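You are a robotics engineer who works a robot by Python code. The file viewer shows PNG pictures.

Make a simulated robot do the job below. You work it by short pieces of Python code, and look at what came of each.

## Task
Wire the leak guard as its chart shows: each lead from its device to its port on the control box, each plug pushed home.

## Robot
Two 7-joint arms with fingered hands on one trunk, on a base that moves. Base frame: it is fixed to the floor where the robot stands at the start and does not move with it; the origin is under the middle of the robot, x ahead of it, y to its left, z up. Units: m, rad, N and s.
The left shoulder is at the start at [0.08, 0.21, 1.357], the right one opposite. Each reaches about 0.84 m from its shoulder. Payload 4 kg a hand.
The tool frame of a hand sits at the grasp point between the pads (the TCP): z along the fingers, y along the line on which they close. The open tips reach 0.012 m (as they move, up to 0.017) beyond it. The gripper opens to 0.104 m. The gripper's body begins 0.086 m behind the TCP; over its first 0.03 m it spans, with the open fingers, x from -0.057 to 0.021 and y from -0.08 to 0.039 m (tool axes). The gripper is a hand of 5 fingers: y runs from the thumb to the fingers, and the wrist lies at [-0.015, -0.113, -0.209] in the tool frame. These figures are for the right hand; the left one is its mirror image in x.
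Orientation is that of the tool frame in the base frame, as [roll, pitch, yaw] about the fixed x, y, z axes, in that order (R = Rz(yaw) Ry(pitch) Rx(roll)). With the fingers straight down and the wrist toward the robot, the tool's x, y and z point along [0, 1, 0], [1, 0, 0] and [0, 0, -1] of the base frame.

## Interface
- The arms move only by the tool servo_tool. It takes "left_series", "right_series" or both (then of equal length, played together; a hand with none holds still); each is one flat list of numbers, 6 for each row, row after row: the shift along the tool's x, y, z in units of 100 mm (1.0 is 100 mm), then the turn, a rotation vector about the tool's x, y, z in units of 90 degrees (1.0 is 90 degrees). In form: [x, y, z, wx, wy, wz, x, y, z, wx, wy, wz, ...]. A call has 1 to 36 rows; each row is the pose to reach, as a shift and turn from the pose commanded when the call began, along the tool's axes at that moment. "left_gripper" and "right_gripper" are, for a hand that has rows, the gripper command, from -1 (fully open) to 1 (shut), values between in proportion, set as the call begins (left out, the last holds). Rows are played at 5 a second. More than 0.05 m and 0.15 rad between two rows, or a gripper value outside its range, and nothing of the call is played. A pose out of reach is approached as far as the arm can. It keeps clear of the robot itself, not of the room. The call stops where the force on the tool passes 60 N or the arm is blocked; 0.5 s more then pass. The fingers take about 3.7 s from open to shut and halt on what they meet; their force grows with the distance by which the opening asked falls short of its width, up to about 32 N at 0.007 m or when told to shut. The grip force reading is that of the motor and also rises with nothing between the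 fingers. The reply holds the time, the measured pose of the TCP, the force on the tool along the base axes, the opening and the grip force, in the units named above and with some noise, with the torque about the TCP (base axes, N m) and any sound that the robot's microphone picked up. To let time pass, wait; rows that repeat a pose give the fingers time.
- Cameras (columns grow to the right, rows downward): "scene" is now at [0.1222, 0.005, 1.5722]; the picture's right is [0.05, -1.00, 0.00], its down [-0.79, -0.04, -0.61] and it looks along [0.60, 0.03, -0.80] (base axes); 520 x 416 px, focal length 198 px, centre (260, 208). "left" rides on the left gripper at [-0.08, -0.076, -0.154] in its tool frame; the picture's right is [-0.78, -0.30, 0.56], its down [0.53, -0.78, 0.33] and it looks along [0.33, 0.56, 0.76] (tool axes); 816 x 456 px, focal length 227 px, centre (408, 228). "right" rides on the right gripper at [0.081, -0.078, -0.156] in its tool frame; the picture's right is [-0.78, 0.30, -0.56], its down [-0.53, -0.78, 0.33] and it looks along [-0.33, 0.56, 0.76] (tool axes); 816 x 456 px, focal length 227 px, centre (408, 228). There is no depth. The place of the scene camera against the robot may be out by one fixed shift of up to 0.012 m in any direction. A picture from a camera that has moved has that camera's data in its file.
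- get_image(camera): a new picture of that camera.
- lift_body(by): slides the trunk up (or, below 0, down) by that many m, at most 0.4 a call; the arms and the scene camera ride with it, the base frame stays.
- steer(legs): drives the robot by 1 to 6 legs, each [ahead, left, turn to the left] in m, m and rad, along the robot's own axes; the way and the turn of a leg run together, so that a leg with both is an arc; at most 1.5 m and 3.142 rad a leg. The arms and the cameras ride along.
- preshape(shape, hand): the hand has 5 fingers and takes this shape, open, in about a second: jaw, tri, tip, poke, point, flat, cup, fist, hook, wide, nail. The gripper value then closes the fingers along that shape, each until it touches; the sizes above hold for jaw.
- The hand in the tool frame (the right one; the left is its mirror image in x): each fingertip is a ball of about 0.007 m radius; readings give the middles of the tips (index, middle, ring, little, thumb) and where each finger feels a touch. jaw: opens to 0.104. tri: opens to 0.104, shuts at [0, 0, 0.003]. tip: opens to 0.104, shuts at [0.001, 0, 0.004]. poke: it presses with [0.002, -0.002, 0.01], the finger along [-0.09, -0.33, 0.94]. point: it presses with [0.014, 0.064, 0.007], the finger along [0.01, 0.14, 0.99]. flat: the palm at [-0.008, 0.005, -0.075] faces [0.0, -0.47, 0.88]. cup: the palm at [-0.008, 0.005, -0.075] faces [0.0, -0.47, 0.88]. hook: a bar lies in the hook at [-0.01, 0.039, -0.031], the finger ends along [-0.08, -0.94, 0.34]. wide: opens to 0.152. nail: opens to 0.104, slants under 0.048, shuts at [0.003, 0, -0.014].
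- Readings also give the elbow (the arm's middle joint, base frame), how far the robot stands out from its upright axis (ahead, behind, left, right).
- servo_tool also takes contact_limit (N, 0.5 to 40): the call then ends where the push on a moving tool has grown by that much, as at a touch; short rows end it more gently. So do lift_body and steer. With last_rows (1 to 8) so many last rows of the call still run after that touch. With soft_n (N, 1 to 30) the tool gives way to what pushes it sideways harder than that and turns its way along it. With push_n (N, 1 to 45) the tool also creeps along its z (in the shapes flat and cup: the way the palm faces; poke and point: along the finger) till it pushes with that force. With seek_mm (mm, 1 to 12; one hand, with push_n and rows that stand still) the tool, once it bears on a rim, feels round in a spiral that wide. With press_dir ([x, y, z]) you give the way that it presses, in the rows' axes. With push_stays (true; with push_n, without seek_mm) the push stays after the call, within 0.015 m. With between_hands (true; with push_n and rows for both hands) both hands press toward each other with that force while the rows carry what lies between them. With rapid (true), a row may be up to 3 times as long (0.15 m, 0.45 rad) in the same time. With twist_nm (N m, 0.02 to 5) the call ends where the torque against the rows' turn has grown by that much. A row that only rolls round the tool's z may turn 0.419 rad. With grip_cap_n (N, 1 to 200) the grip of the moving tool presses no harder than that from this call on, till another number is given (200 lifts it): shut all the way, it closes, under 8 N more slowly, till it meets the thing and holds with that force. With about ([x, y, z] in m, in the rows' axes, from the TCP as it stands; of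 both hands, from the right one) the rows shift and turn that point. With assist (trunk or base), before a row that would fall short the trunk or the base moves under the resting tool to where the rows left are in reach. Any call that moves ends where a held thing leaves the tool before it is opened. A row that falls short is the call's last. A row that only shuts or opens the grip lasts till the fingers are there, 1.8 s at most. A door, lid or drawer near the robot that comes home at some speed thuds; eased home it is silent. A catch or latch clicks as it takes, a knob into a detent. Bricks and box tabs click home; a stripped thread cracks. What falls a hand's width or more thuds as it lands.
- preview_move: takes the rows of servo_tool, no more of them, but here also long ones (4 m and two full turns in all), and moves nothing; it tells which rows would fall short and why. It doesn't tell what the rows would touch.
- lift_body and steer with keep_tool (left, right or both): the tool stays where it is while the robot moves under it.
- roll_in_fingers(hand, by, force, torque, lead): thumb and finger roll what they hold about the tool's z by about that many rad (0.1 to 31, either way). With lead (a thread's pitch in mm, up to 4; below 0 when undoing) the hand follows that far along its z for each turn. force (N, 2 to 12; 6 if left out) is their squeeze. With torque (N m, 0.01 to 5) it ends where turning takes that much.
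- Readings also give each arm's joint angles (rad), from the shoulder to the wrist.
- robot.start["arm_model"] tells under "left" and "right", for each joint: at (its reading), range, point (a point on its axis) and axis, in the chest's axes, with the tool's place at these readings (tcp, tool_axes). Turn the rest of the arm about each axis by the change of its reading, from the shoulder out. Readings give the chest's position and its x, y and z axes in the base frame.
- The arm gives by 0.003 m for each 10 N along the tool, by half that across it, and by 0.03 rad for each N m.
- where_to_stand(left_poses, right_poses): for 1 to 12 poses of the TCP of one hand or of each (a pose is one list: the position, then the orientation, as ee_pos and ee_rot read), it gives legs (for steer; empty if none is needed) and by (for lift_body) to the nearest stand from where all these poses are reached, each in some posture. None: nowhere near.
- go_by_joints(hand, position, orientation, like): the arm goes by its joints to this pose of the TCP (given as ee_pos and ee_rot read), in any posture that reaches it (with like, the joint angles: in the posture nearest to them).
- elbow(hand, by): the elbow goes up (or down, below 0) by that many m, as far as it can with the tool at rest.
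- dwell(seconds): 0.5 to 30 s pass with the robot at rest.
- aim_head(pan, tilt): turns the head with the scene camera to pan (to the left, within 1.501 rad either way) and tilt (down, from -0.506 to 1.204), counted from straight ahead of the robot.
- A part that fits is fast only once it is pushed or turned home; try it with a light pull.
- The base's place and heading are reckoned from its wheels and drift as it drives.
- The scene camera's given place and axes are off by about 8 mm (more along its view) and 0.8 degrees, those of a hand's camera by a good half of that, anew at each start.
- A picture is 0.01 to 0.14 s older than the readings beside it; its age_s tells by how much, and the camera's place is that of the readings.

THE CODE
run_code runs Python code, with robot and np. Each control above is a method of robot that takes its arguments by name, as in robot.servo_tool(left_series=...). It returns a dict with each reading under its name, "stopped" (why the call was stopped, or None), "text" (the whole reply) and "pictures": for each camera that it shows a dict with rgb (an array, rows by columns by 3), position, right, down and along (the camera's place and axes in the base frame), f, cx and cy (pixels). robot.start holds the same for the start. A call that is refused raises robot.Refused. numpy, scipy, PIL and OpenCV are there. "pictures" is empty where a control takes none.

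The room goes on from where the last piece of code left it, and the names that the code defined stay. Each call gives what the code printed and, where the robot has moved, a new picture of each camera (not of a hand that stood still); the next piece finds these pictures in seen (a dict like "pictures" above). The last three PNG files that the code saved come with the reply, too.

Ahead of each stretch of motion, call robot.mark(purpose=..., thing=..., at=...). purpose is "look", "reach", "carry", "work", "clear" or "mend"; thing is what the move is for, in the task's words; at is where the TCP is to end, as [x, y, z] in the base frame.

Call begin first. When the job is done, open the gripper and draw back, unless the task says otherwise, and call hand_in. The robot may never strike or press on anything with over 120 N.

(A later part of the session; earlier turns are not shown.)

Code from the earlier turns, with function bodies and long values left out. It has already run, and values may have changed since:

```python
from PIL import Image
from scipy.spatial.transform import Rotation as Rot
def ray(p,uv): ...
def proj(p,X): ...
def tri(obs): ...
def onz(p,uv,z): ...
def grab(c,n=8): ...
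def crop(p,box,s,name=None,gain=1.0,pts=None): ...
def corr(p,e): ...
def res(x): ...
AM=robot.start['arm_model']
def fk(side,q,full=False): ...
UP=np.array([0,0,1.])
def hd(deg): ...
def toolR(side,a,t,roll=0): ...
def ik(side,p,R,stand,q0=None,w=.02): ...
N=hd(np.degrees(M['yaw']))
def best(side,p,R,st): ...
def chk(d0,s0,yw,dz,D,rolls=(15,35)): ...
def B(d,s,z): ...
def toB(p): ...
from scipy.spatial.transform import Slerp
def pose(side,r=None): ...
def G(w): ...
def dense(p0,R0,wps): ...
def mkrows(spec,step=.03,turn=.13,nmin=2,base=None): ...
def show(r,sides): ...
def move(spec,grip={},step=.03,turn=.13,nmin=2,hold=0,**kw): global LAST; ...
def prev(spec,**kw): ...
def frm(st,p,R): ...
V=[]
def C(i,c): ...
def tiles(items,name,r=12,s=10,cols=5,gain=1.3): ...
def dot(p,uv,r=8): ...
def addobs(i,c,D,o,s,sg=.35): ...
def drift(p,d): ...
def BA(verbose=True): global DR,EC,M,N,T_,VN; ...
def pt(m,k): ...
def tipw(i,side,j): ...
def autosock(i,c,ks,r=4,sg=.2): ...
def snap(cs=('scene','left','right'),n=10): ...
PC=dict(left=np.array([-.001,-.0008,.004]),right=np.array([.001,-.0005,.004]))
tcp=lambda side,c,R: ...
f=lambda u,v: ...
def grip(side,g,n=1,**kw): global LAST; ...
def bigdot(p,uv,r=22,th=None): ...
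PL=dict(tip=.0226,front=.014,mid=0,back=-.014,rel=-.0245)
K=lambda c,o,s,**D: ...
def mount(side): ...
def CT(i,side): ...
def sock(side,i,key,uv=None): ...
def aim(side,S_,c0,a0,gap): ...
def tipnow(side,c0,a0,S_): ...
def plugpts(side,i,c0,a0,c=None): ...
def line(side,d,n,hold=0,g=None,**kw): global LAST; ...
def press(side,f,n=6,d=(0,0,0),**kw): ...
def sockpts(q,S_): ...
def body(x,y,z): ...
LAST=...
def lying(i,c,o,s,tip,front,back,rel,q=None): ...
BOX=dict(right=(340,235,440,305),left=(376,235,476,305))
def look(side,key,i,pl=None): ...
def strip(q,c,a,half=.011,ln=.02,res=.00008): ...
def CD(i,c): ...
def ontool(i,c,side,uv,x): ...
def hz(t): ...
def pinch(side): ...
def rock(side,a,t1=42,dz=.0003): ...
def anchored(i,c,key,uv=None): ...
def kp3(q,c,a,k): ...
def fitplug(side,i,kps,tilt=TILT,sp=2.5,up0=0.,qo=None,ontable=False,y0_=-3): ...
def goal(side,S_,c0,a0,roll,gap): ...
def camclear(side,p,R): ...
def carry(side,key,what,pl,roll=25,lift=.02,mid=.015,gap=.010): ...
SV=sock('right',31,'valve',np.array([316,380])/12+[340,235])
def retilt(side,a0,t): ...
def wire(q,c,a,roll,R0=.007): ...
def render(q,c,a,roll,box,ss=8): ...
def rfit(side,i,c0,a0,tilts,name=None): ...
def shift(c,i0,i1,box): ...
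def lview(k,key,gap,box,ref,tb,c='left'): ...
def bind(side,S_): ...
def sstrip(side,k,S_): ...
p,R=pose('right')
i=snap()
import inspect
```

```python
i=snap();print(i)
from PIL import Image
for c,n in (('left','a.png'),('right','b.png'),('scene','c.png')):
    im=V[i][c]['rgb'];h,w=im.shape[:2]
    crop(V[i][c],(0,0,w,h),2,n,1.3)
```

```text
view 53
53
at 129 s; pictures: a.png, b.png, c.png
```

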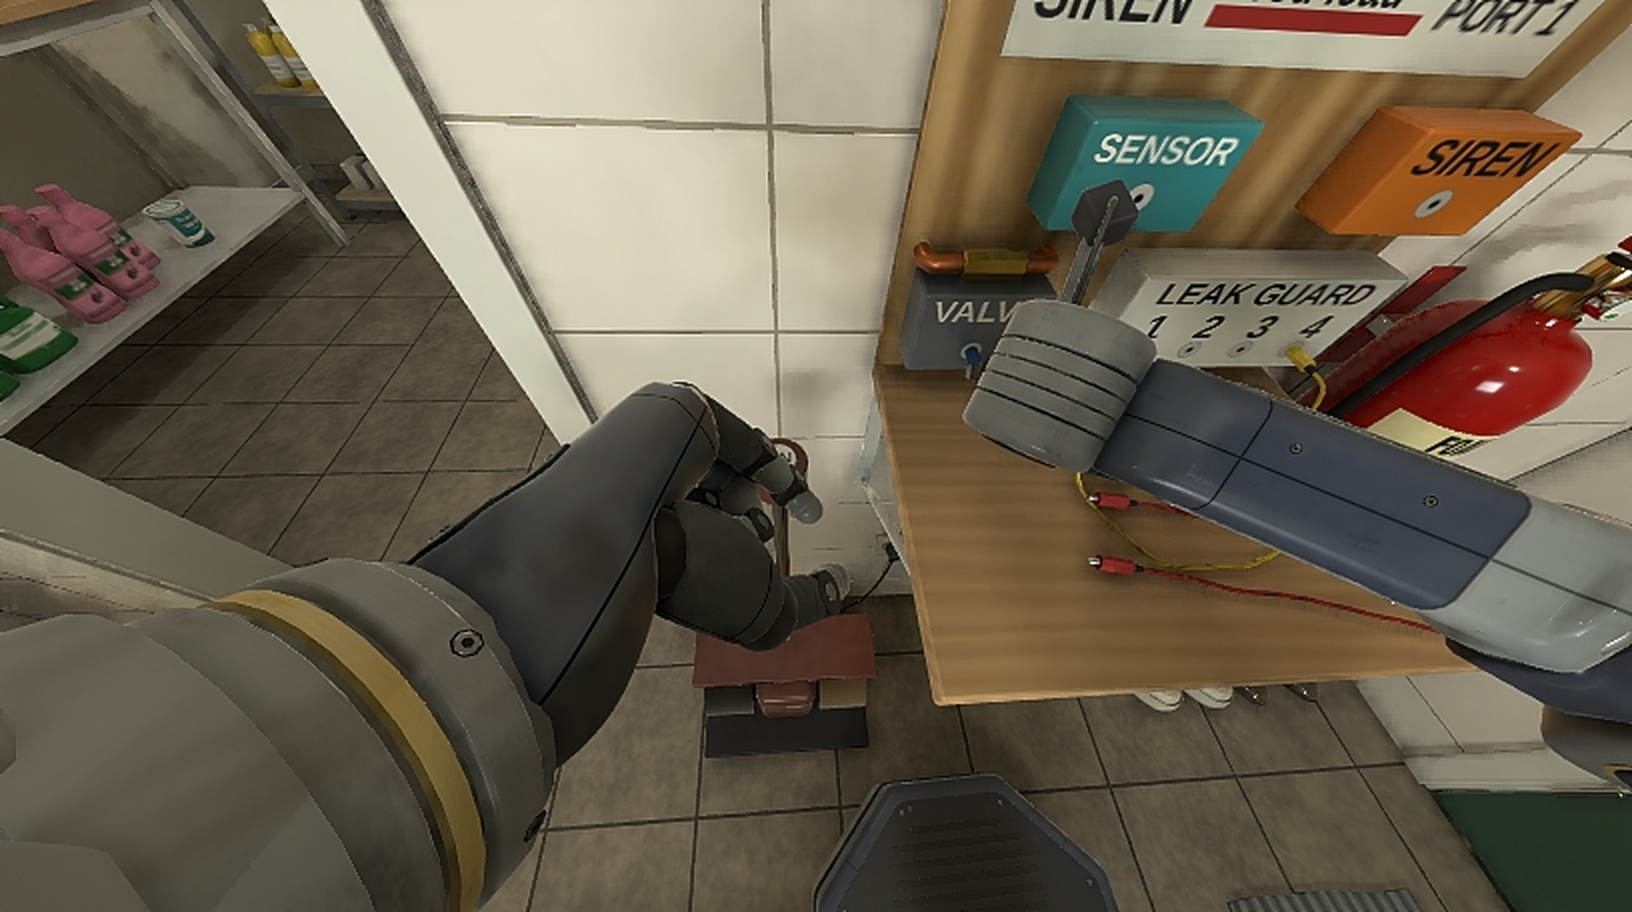

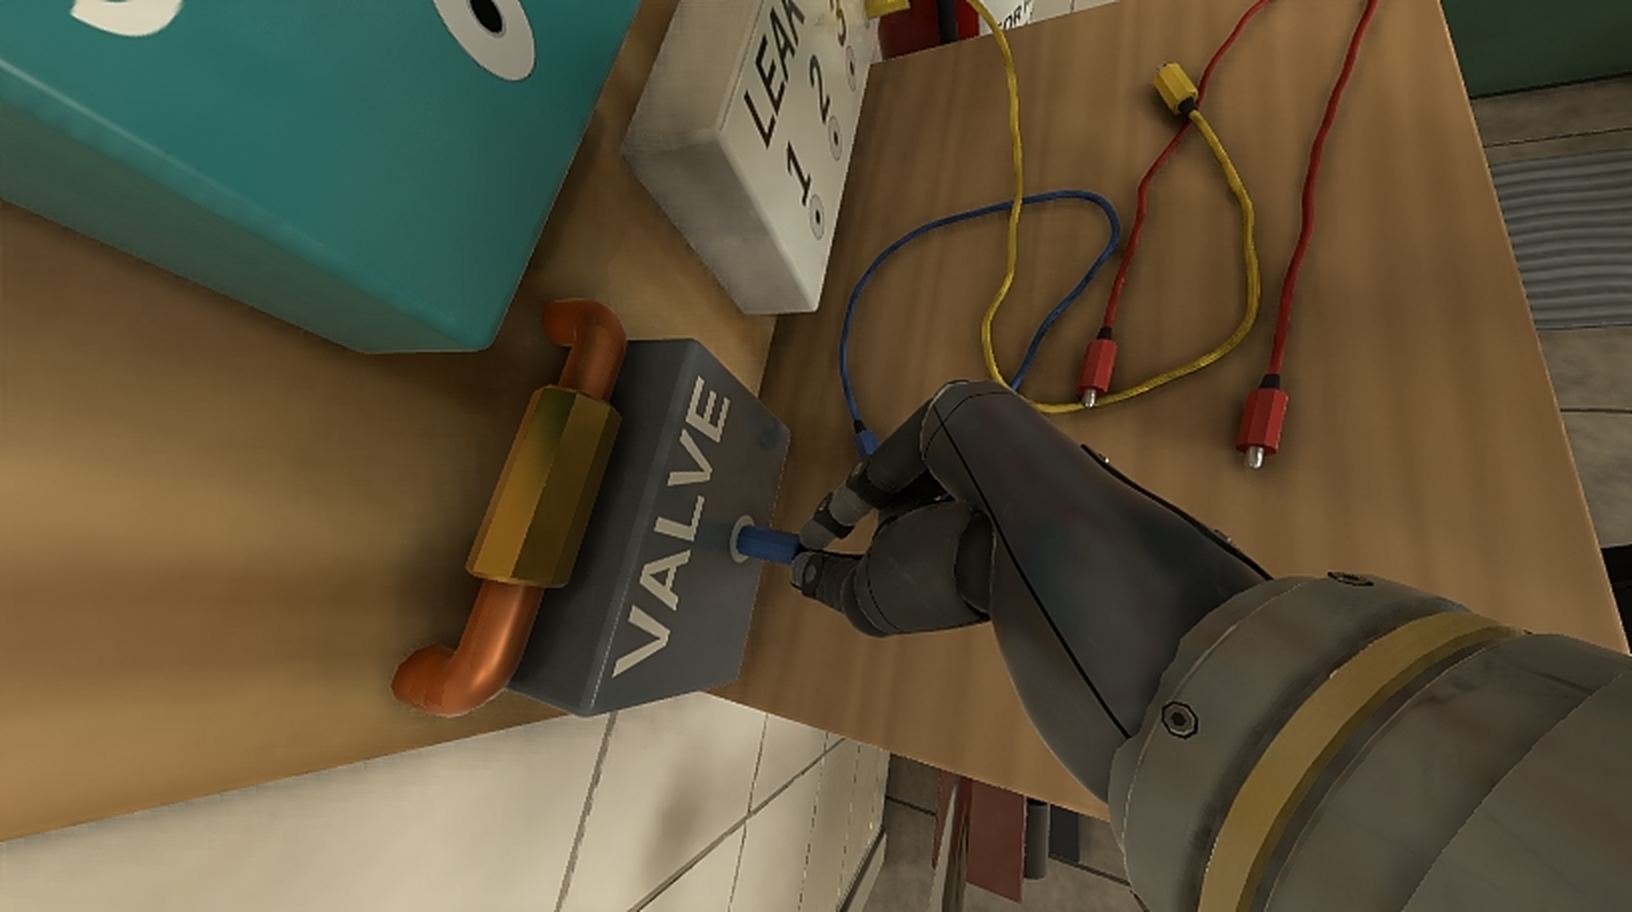

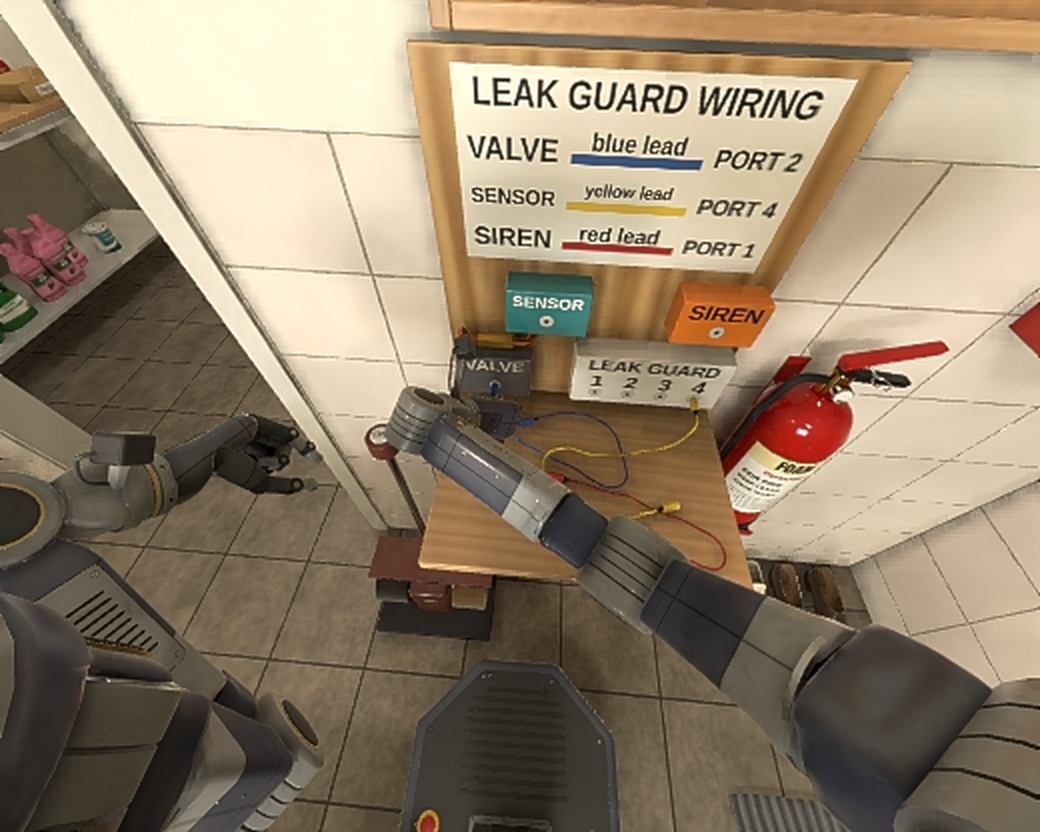

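```python
BOXES=dict(control=(.740,-.036,.231,.92,1.035),valve=(.740,.31,.437,.92,1.03),sensor=(.740,.223,.353,1.078,1.155),siren=(.740,-.038,.092,1.078,1.155),board=(.787,-.1,.5,.88,1.6))
def hullpts(side):
    sx=1 if side=='right' else -1
    P=[[x*sx,y,z] for x in(-.055,-.035,-.015) for y,z in((.041,-.07),(.035,-.04),(.01,-.035),(.02,-.1))]+[[x*sx,y,z] for x in(-.002,.02) for y,z in((.046,-.06),(.044,-.03),(.035,-.01))]+[[0,.025,.005],[0,-.025,.005]]
    mp,mR=mount(side);P+=[mp+mR@[x,y,z] for x in(-.02,.02) for y in(-.02,.02) for z in(-.028,.002)]
    return np.array(P)
def clear(side,p,R):
    b=np.array([toB(p+R@x) for x in hullpts(side)]);out={}
    for k,(d,s0,s1,z0,z1) in BOXES.items():
        e=np.c_[d-b[:,0],np.maximum(s0-b[:,1],b[:,1]-s1),np.maximum(z0-b[:,2],b[:,2]-z1)]
        dist=np.where(e.max(1)>0,np.linalg.norm(np.maximum(e,0),axis=1),e.max(1));out[k]=(round(dist.min()*1000),int(dist.argmin()))
    return out
def pathclear(side,wp):
    p0,R0=pose(side);X=dense(p0,R0,wp)(np.linspace(0,1,25));best={}
    for x in X:
        c=clear(side,x[:3],R0@Rot.from_rotvec(x[3:]).as_matrix())
        for k in c: best[k]=min(best.get(k,(999,0)),c[k])
    print('path clearance mm',best)
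q=C(53,'right')
for uv in [(858,425),(866,440),(1016,385),(940,498),(1115,235)]:
    print(toB(onz(q,np.array(uv)/2,.888)))
p,R=pose('right');Rh=toolR('right',hd(95),0);ph=tcp('right',B(.675,.29,.975),Rh)
Rm=Slerp([0,1],Rot.from_matrix([R,Rh]))
wp=[(p+UP*.03-N*.012,Rm(.03).as_matrix()),(B(.672,.335,1.0),Rm(.5).as_matrix()),(ph,Rh)]
pathclear('right',wp);prev({'right':wp})
ST=(.1957,.242,-.232,-.06)
print(AM['right']['range'])
print(ik('right',ph,Rh,ST,LAST['right_joint angles']))
print(clear('right',tcp('right',B(.69,.30,.888),Rh),Rh))
```

```text
[0.7137 0.2929 0.888 ]
[0.7072 0.3022 0.888 ]
[0.6274 0.2644 0.888 ]
[0.661  0.3327 0.888 ]
[0.5811 0.1682 0.888 ]
path clearance mm {'control': (23, 1), 'valve': (22, 12), 'sensor': (26, 3), 'siren': (152, 3), 'board': (53, 0)}
25 rows: every row is in reach
right fingertips at the last pose, as now bent (base frame): [[0.733, 0.11, 0.975], [0.726, 0.1, 1.038], [0.725, 0.082, 1.045], [0.726, 0.071, 1.05], [0.717, 0.107, 0.976]]
[[-1.8675, 1.8675], [-1.15192, 2.16421], [-2.56563, 2.56563], [0.03491, 2.56563], [-2.86234, 2.86234], [-2.00713, 2.00713], [-3.00197, 3.00197]]
(array([ 0.2855,  0.8186, -1.0905,  1.5023,  0.3997, -1.3182,  0.5678]), np.float64(0.0009252028376961595), np.float64(0.6889505222055623), array([ 0.3984, -0.1009,  1.0863]))
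{'control': (27, 3), 'valve': (4, 12), 'sensor': (87, 3), 'siren': (185, 3), 'board': (38, 0)}
at 129 s; pictures: scene
```

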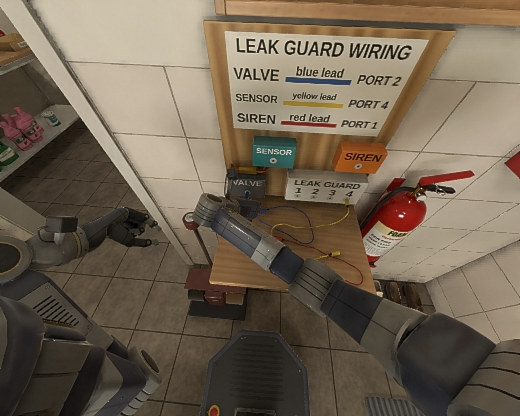

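```python
p,R=pose('right')
robot.mark(purpose='clear',thing='blue lead, plug in the valve',at=(p+UP*.03-N*.012).tolist())
grip('right',G(.021))
p,R=pose('right');Rh=toolR('right',hd(100),0);ph=tcp('right',B(.675,.29,.965),Rh)
Rm=Slerp([0,1],Rot.from_matrix([R,Rh]))
wp=[(p+UP*.03-N*.012,Rm(.03).as_matrix()),(B(.672,.335,1.0),Rm(.5).as_matrix()),(ph,Rh)]
robot.mark(purpose='reach',thing='blue lead, its free plug',at=ph.tolist())
move({'right':wp});i=snap()
crop(V[i]['right'],(300,180,500,360),5,'a.png',1.8)
crop(V[i]['left'],(440,130,700,310),5,'b.png',1.5)
```

```text
t 130.0 stopped: None
  right [0.7723 0.1807 0.951 ] B [0.7002 0.3726 0.951 ] F(B) [ 0.2  0.3 -0.5] w 0.0232 g 0.1 q [-0.59, 0.773, -0.52, 0.925, -0.461, -1.63, 3.007]
  > left_mean force: [-0.01, -0.2, 0.2]
  > right_mean force: [0.95, -0.99, -0.11]
  > right joints allow a turn about the tool's z of: [3.316, -6.283]
[[-0.0006, 0.0179, 0.0047], [-0.0085, -0.0046, -0.0481], [-0.0255, -0.0072, -0.0546], [-0.0372, -0.0077, -0.0646], [0.0001, -0.019, 0.003]]
t 136.4 stopped: None
  right [0.7281 0.1084 0.9677] B [0.676  0.2914 0.9677] F(B) [-0.7  0.2 -0.2] w 0.0233 g 0.0 q [0.218, 0.714, -0.916, 1.489, 0.358, -1.309, 0.367]
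  > right joints allow a turn about the tool's z of: [2.269, -2.094]
  err right [-0.4  0.8 -0.8] [ 0.3   0.26 -0.3 ]
view 54
at 136 s; pictures: scene, right, a.png, b.png
```

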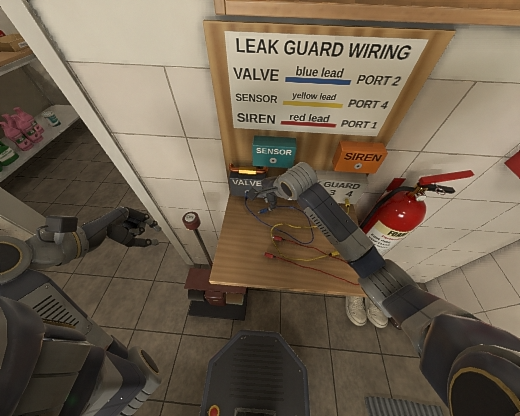

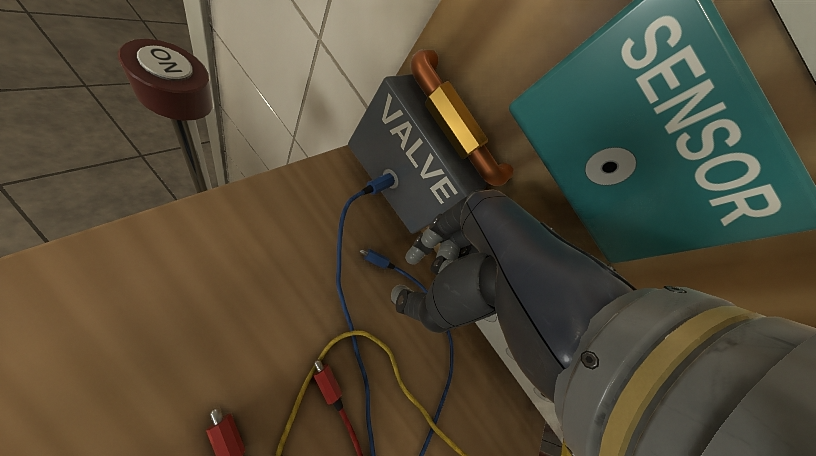

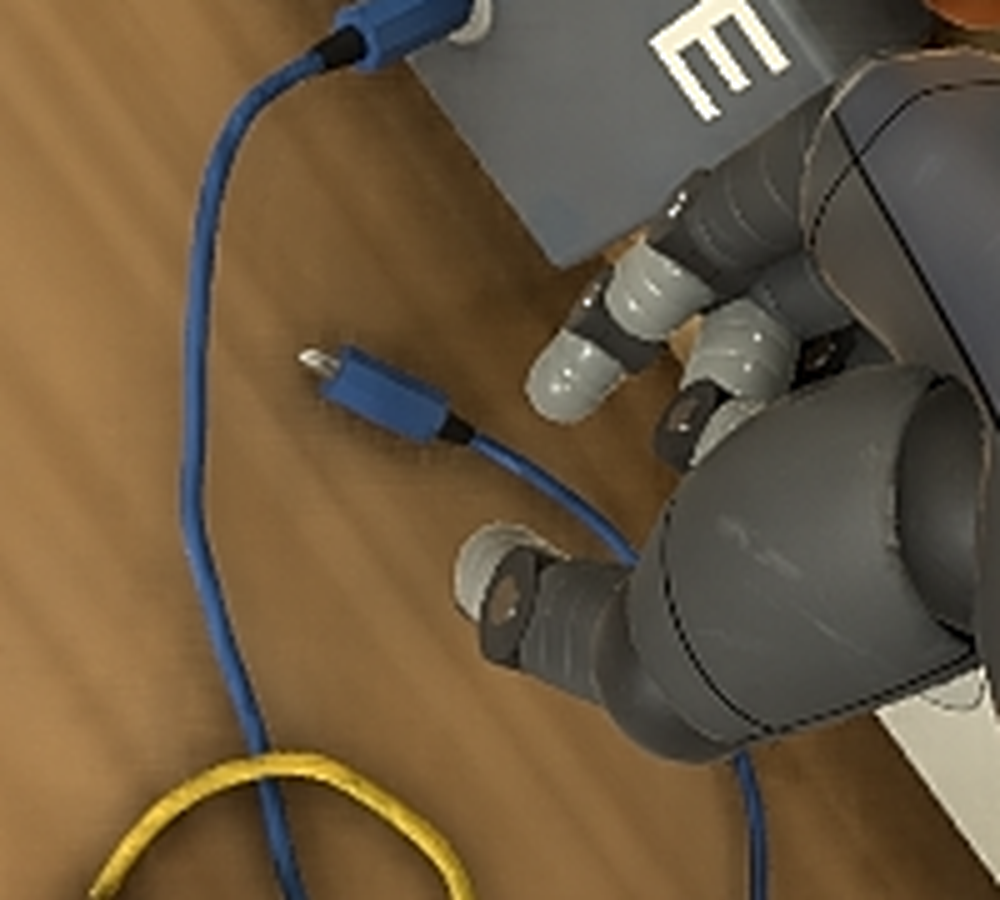

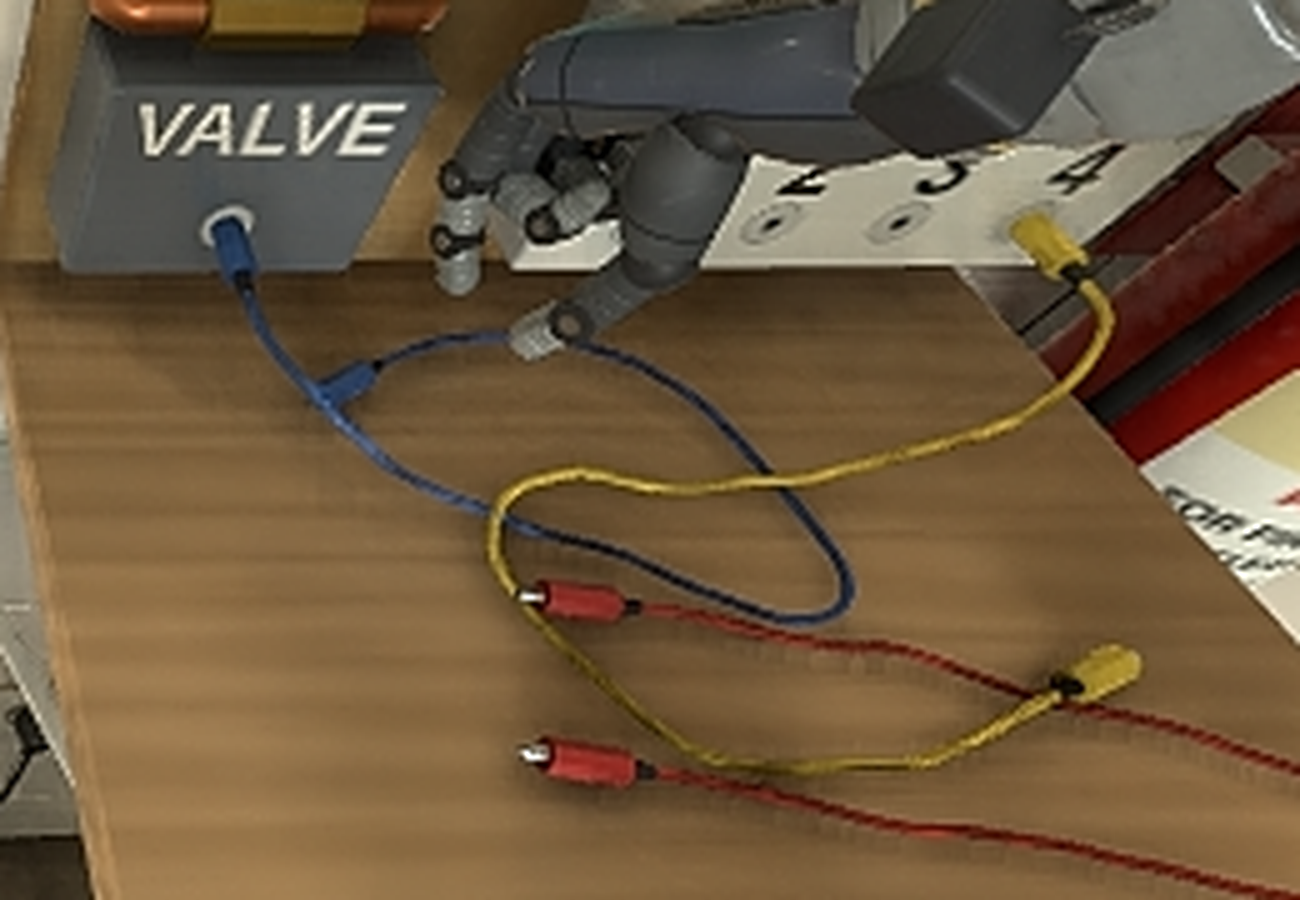

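```python
print(PL,PC)
o=np.array([300,180])
for q in (C(54,'right'),CT(54,'right')):
    c,h=lying(54,'right',o,5,(302,355),(338,372),(440,420),(472,436),q)
crop(V[54]['right'],(350,235,410,280),16,'a.png',1.8,pts=[proj(q,c+hd(h)*PL[k]) for k in('tip','front','back','rel')])
print('tri back',toB(tri([(C(54,'right'),np.array([440,420])/5+o),(C(54,'left'),np.array([372,370])/5+[440,130])])[0]) if False else '')
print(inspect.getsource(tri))
for roll in (0,-5,-10,-15,5,10):
    Rg=toolR('right',hd(h),0,roll);print(roll,clear('right',tcp('right',c,Rg),Rg))
for t in (10,20,30,43):
    Rg=toolR('right',hd(h),t,0);print('t',t,clear('right',tcp('right',c,Rg),Rg))
```

```text
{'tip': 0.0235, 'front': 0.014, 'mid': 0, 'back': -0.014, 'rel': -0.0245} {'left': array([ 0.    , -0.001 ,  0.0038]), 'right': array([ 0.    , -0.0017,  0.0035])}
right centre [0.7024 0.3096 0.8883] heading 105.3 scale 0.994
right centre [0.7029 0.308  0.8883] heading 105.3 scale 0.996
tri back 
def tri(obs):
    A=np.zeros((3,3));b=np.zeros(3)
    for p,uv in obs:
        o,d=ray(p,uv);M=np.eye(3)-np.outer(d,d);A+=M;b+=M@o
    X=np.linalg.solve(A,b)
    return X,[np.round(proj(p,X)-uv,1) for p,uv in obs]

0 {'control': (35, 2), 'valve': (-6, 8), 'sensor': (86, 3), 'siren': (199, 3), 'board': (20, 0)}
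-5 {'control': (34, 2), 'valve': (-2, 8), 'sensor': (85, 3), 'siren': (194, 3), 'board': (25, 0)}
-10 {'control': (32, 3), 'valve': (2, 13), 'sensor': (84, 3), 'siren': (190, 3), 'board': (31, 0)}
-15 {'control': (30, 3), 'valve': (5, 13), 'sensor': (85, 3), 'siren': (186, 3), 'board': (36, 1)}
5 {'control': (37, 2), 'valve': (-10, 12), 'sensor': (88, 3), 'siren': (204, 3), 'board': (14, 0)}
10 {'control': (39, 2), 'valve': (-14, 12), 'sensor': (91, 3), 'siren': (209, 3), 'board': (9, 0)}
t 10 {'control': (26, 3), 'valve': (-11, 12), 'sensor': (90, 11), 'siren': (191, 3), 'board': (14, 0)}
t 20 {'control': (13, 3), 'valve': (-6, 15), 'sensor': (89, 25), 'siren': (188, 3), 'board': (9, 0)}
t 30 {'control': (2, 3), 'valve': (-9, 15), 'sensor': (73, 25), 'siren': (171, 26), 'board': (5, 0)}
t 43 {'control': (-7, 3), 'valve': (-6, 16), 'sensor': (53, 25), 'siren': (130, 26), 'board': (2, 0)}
at 136 s; pictures: a.png
```

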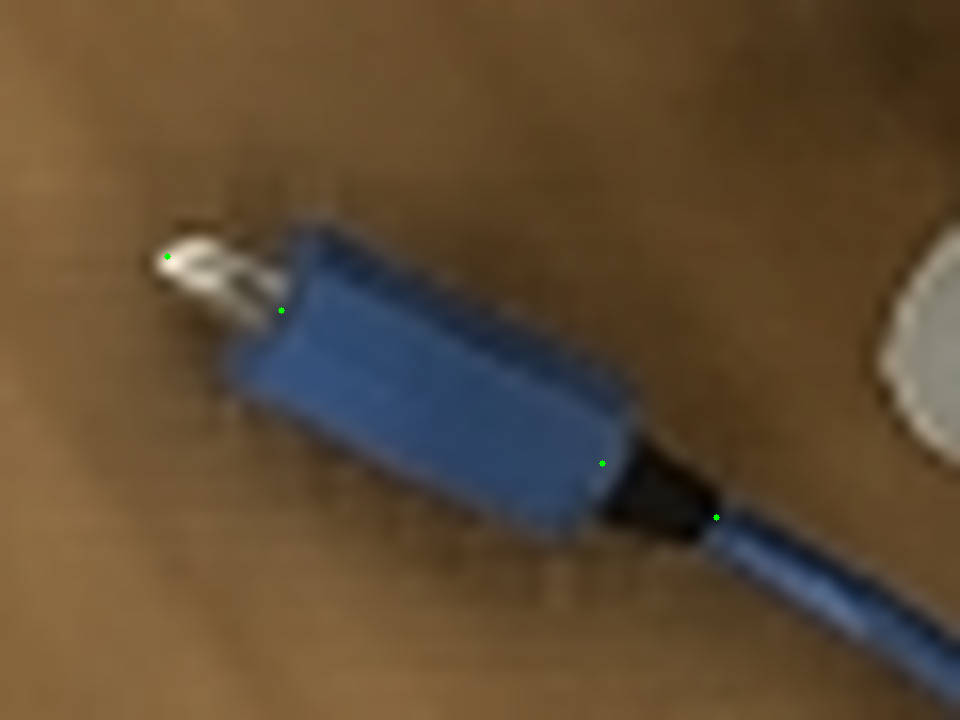

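```python
c=B(.7027,.3088,.888);a=hd(105);yv=np.cross(-UP,a)
Rg=toolR('right',a,0,-14);g=c-a*.002-yv*.004;g[2]=.8935
pg=tcp('right',g,Rg);wp=[(pg+UP*.03-yv*.002,Rg),(pg,Rg)]
pathclear('right',wp)
robot.mark(purpose='reach',thing='blue lead, its free plug',at=pg.tolist())
move({'right':wp},step=.015,contact_limit=3);i=snap()
print(LAST['right_fingertips'],LAST.get('right_touch'))
crop(V[i]['right'],(330,170,510,330),6,'a.png',1.8)
crop(V[i]['left'],(460,140,580,240),9,'b.png',1.7)
```

```text
path clearance mm {'control': (26, 1), 'valve': (7, 13), 'sensor': (25, 3), 'siren': (159, 3), 'board': (38, 1)}
t 140.0 stopped: None
  right [0.7571 0.1154 0.8975] B [0.7022 0.3056 0.8975] F(B) [-1.1 -0.8 -0.7] w 0.0233 g 0.1 q [0.311, 0.52, -0.997, 1.363, 0.25, -0.785, 0.225]
  > right joints allow a turn about the tool's z of: [2.618, -2.094]
  err right [ 1.3 -0.2  0.2] [-0.58  0.18  0.19]
view 55
[[-0.0003, 0.0164, 0.0046], [-0.0085, -0.0046, -0.0481], [-0.0255, -0.0072, -0.0546], [-0.0364, -0.0082, -0.0625], [0.0001, -0.019, 0.003]] None
at 140 s; pictures: scene, right, a.png, b.png
```

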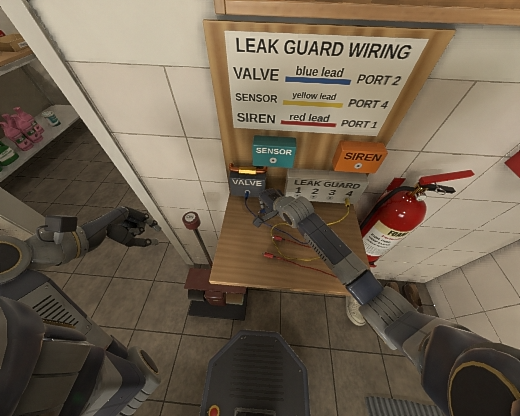

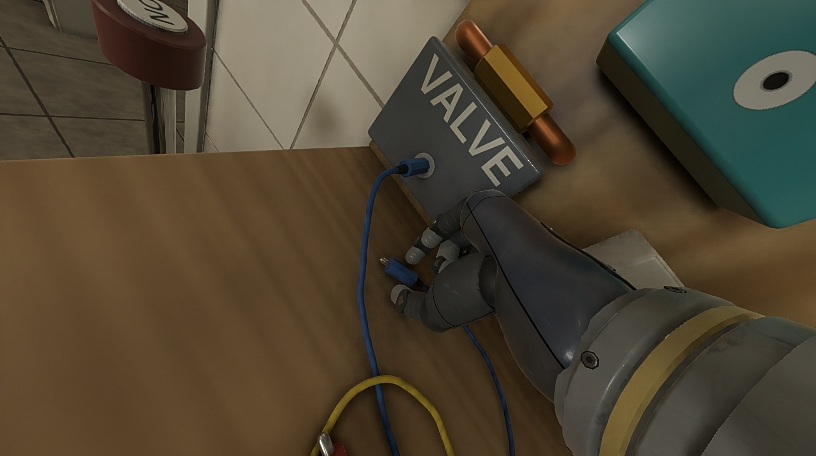

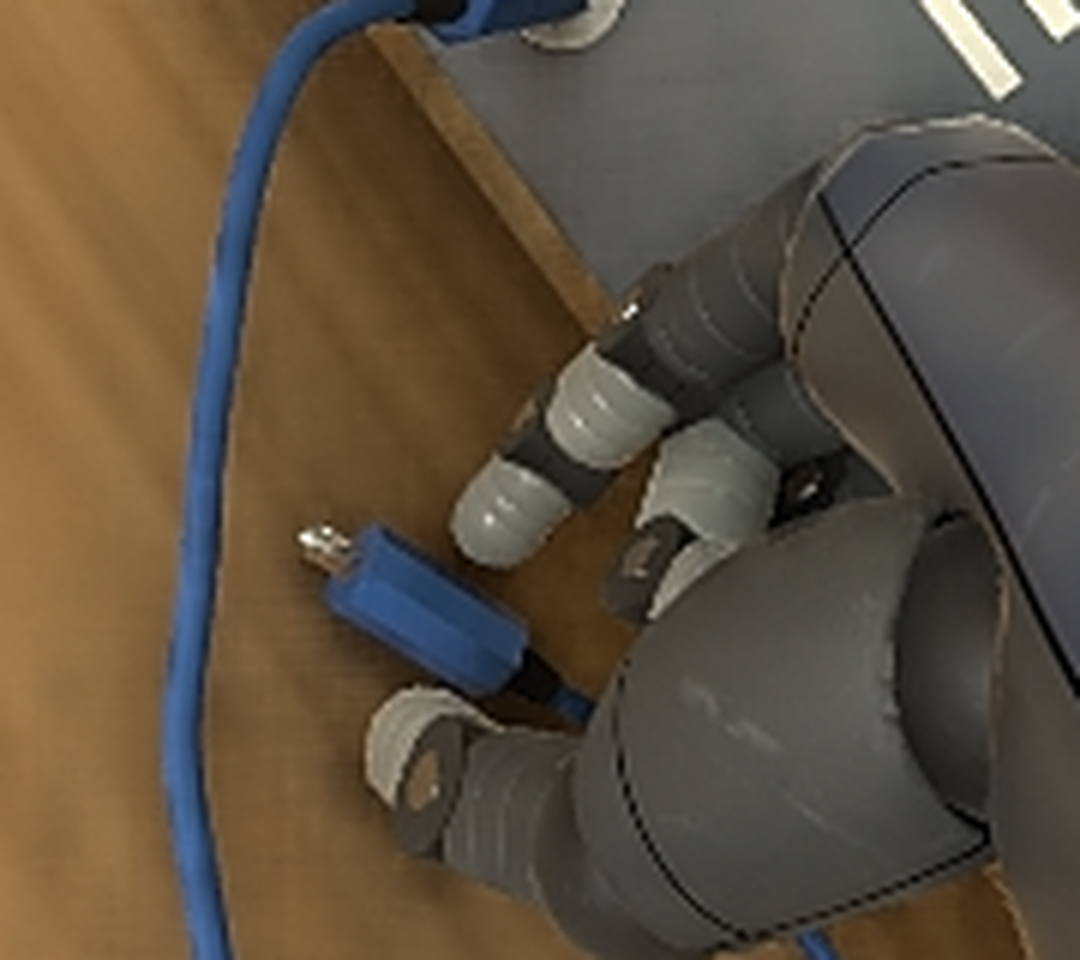

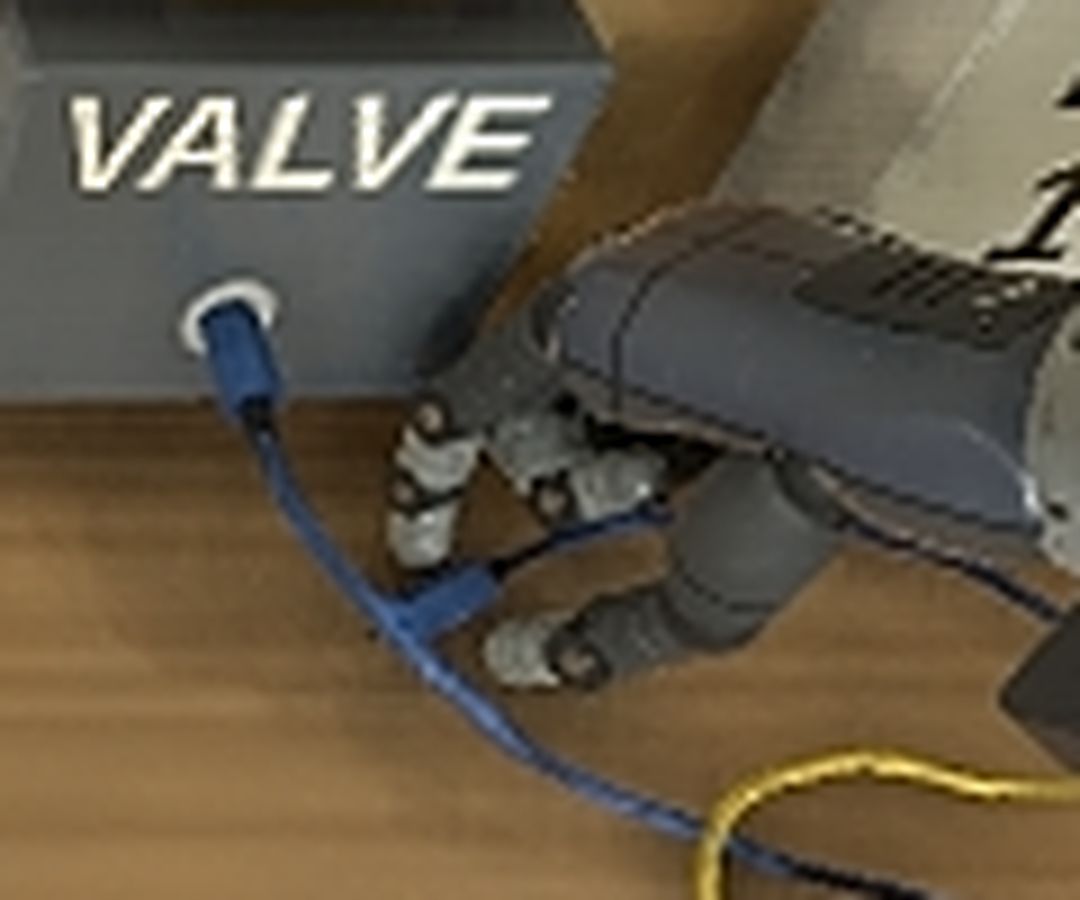

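```python
g0=pinch('right');print(toB(g0))
dv=-yv*.024-a*.002
wp=[]
for u,roll in ((.3,-10),(.6,-5),(.85,-1),(1,0)):
    Rg=toolR('right',a,0,roll);g=g0+dv*u;g[2]=.8887+.018*np.sin(np.radians(-roll));wp.append((tcp('right',g,Rg),Rg))
pathclear('right',wp)
robot.mark(purpose='reach',thing='blue lead, its free plug (drawn clear of the valve box)',at=wp[-1][0].tolist())
move({'right':wp},step=.004,turn=.05);i=snap()
print(LAST['right_fingertips'],LAST.get('right_touch'))
crop(V[i]['right'],BOX['right'],12,'a.png',1.8,pts=[proj(CT(i,'right'),pinch('right'))])
crop(V[i]['left'],(460,140,580,240),9,'b.png',1.7)
```

```text
[0.7015 0.3052 0.8937]
path clearance mm {'control': (26, 3), 'valve': (6, 13), 'sensor': (79, 3), 'siren': (182, 3), 'board': (36, 1)}
t 142.0 stopped: None
  right [0.7351 0.1078 0.8926] B [0.6829 0.2926 0.8926] F(B) [0.5 0.2 0. ] w 0.022 g 0.1 q [0.258, 0.627, -0.979, 1.328, 0.377, -1.051, 0.223]
  > right joints allow a turn about the tool's z of: [2.094, -1.745]
  err right [-0.2  0.4  0.4] [ 0.29 -0.43  0.02]
view 56
[[-0.0002, 0.0185, 0.0049], [-0.0077, -0.0048, -0.048], [-0.0255, -0.0072, -0.0546], [-0.0364, -0.0082, -0.0625], [0.0001, -0.019, 0.003]] None
at 142 s; pictures: scene, right, a.png, b.png
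```

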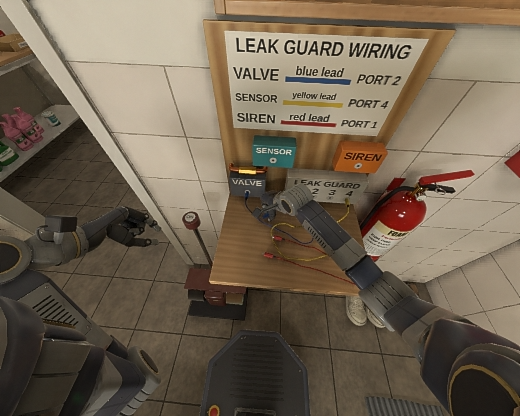

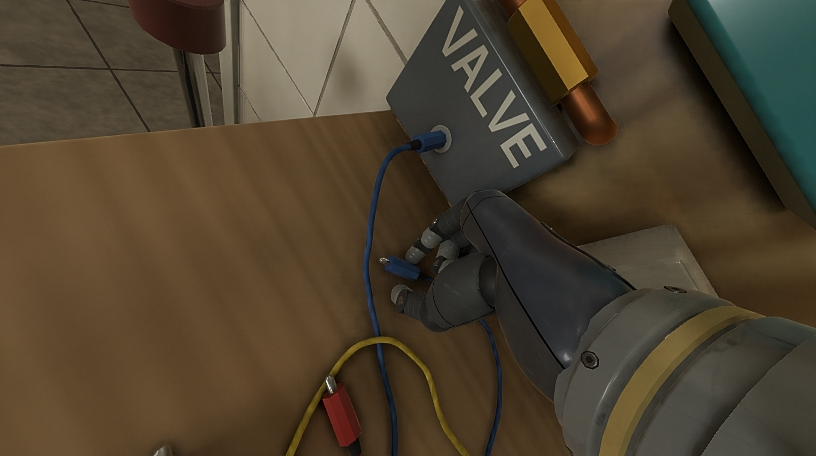

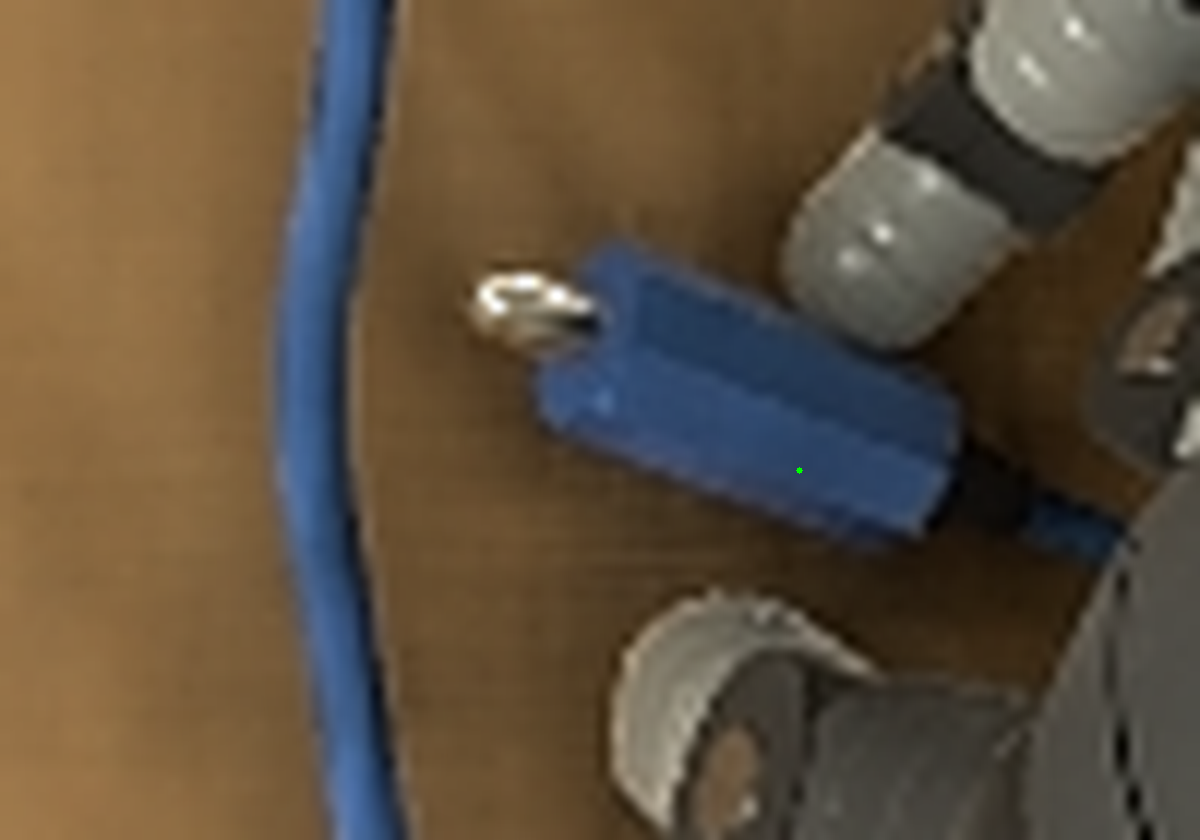

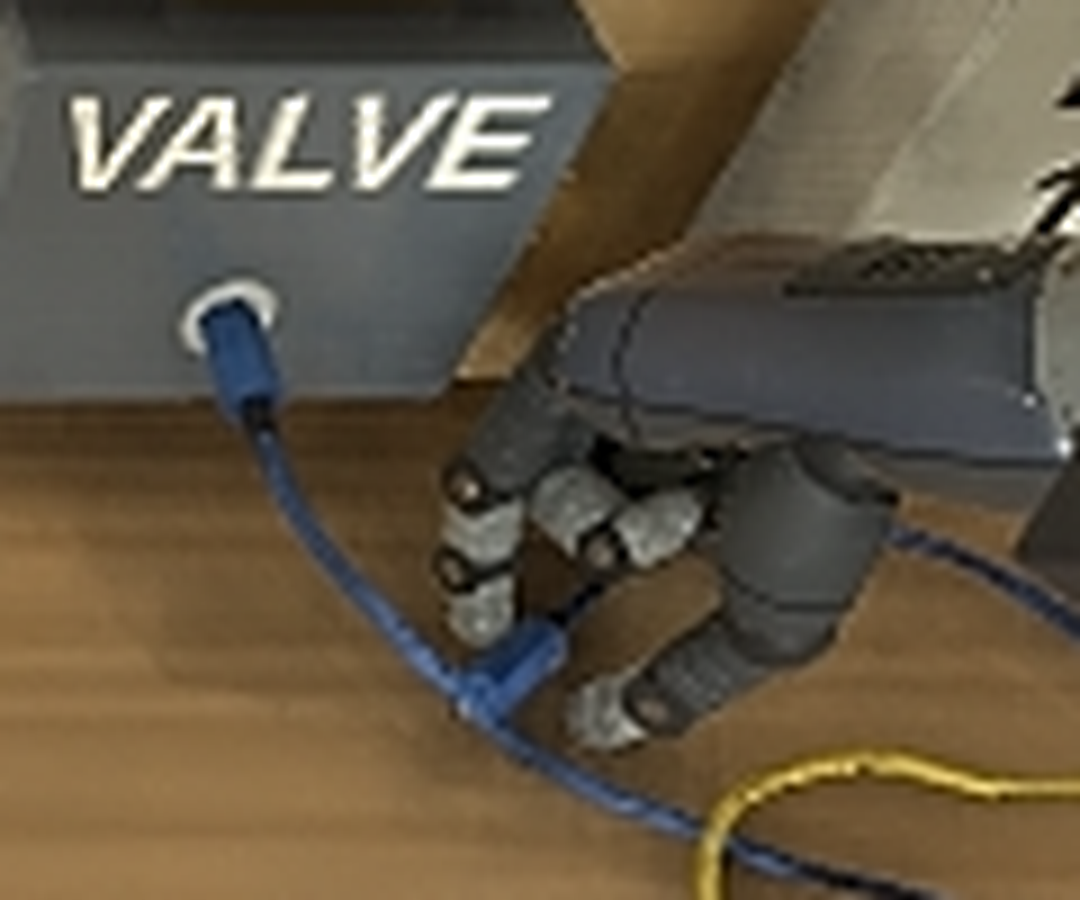

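```python
o=np.array([340,235]);q=CT(56,'right')
c,h=lying(56,'right',o,12,(478,295),(590,337),(912,463),(1025,512),q)
print('pinch',toB(pinch('right')),'offset along,side',(c-pinch('right'))@hd(h),(c-pinch('right'))@np.cross(-UP,hd(h)))
Rg=toolR('right',hd(h),0);print(clear('right',tcp('right',c,Rg),Rg))
for hh in (100,90,75):
  for dd in (0,.015):
    print(hh,dd,clear('right',tcp('right',c-N*dd,toolR('right',hd(hh),43)),toolR('right',hd(hh),43)))
```

```text
right centre [0.6819 0.2973 0.8883] heading 114.6 scale 1.001
pinch [0.6815 0.2918 0.8891] offset along,side 0.003944202276341582 0.0038290320755682747
{'control': (34, 2), 'valve': (13, 4), 'sensor': (86, 3), 'siren': (197, 3), 'board': (37, 0)}
100 0 {'control': (-7, 3), 'valve': (13, 16), 'sensor': (81, 25), 'siren': (144, 24), 'board': (28, 0)}
100 0.015 {'control': (7, 3), 'valve': (26, 15), 'sensor': (96, 25), 'siren': (154, 24), 'board': (43, 0)}
90 0 {'control': (4, 4), 'valve': (15, 16), 'sensor': (94, 25), 'siren': (160, 24), 'board': (41, 0)}
90 0.015 {'control': (13, 4), 'valve': (28, 16), 'sensor': (109, 25), 'siren': (170, 25), 'board': (56, 0)}
75 0 {'control': (16, 4), 'valve': (24, 17), 'sensor': (112, 25), 'siren': (179, 11), 'board': (57, 15)}
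75 0.015 {'control': (31, 4), 'valve': (35, 16), 'sensor': (127, 25), 'siren': (183, 11), 'board': (72, 15)}
at 142 s; pictures: none, as the robot has not moved
```

```python
a=hd(h);Rg=toolR('right',a,0);g=c-a*.0015;g[2]=.8875
robot.mark(purpose='reach',thing='blue lead, its free plug',at=tcp('right',g,Rg).tolist())
move({'right':[(tcp('right',g,Rg),Rg)]},grip={'right':G(.018)},turn=.1)
grip('right',1,3,grip_cap_n=14,push_n=2)
print(LAST.get('right_touch'));i=snap()
crop(V[i]['right'],BOX['right'],12,'a.png',1.8,pts=[proj(CT(i,'right'),pinch('right'))])
crop(V[i]['left'],(460,140,580,240),9,'b.png',1.7)
```

```text
t 143.0 stopped: None
  right [0.7388 0.112  0.8925] B [0.6854 0.2976 0.8925] F(B) [0.9 0.4 1.8] w 0.0178 g 5.1 q [0.267, 0.672, -0.988, 1.274, 0.553, -1.023, 0.002]
  > right_touch: [[0.0021, 0.0097, 0.0077], -, -, -, [0.0005, -0.0084, 0.0025]]
  > right joints allow a turn about the tool's z of: [2.269, -1.396]
  err right [1.3 0.1 1.5] [ 0.22  0.2  -0.02]
t 143.9 stopped: None
  right [0.7387 0.1116 0.8926] B [0.6854 0.2972 0.8926] F(B) [-0.8  0.3  2.6] w 0.014 g 14.2 q [0.267, 0.672, -0.988, 1.274, 0.552, -1.025, 0.003]
  > left_mean force: [0.06, -0.35, -0.1]
  > right_mean force: [-0.41, -0.02, 2.26]
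  > right_touch: [[0.0021, 0.0059, 0.0047], -, -, -, [0.001, -0.007, 0.0036]]
  > right joints allow a turn about the tool's z of: [2.269, -1.396]
[[0.0009, 0.0113, 0.0031], [-0.0072, -0.0021, -0.0588], [-0.0249, -0.0048, -0.0649], [-0.0377, -0.0049, -0.07], [0.0002, -0.0122, 0.0026]]
[[0.0021, 0.0059, 0.0047], None, None, None, [0.001, -0.007, 0.0036]]
view 57
at 144 s; pictures: scene, right, a.png, b.png
```

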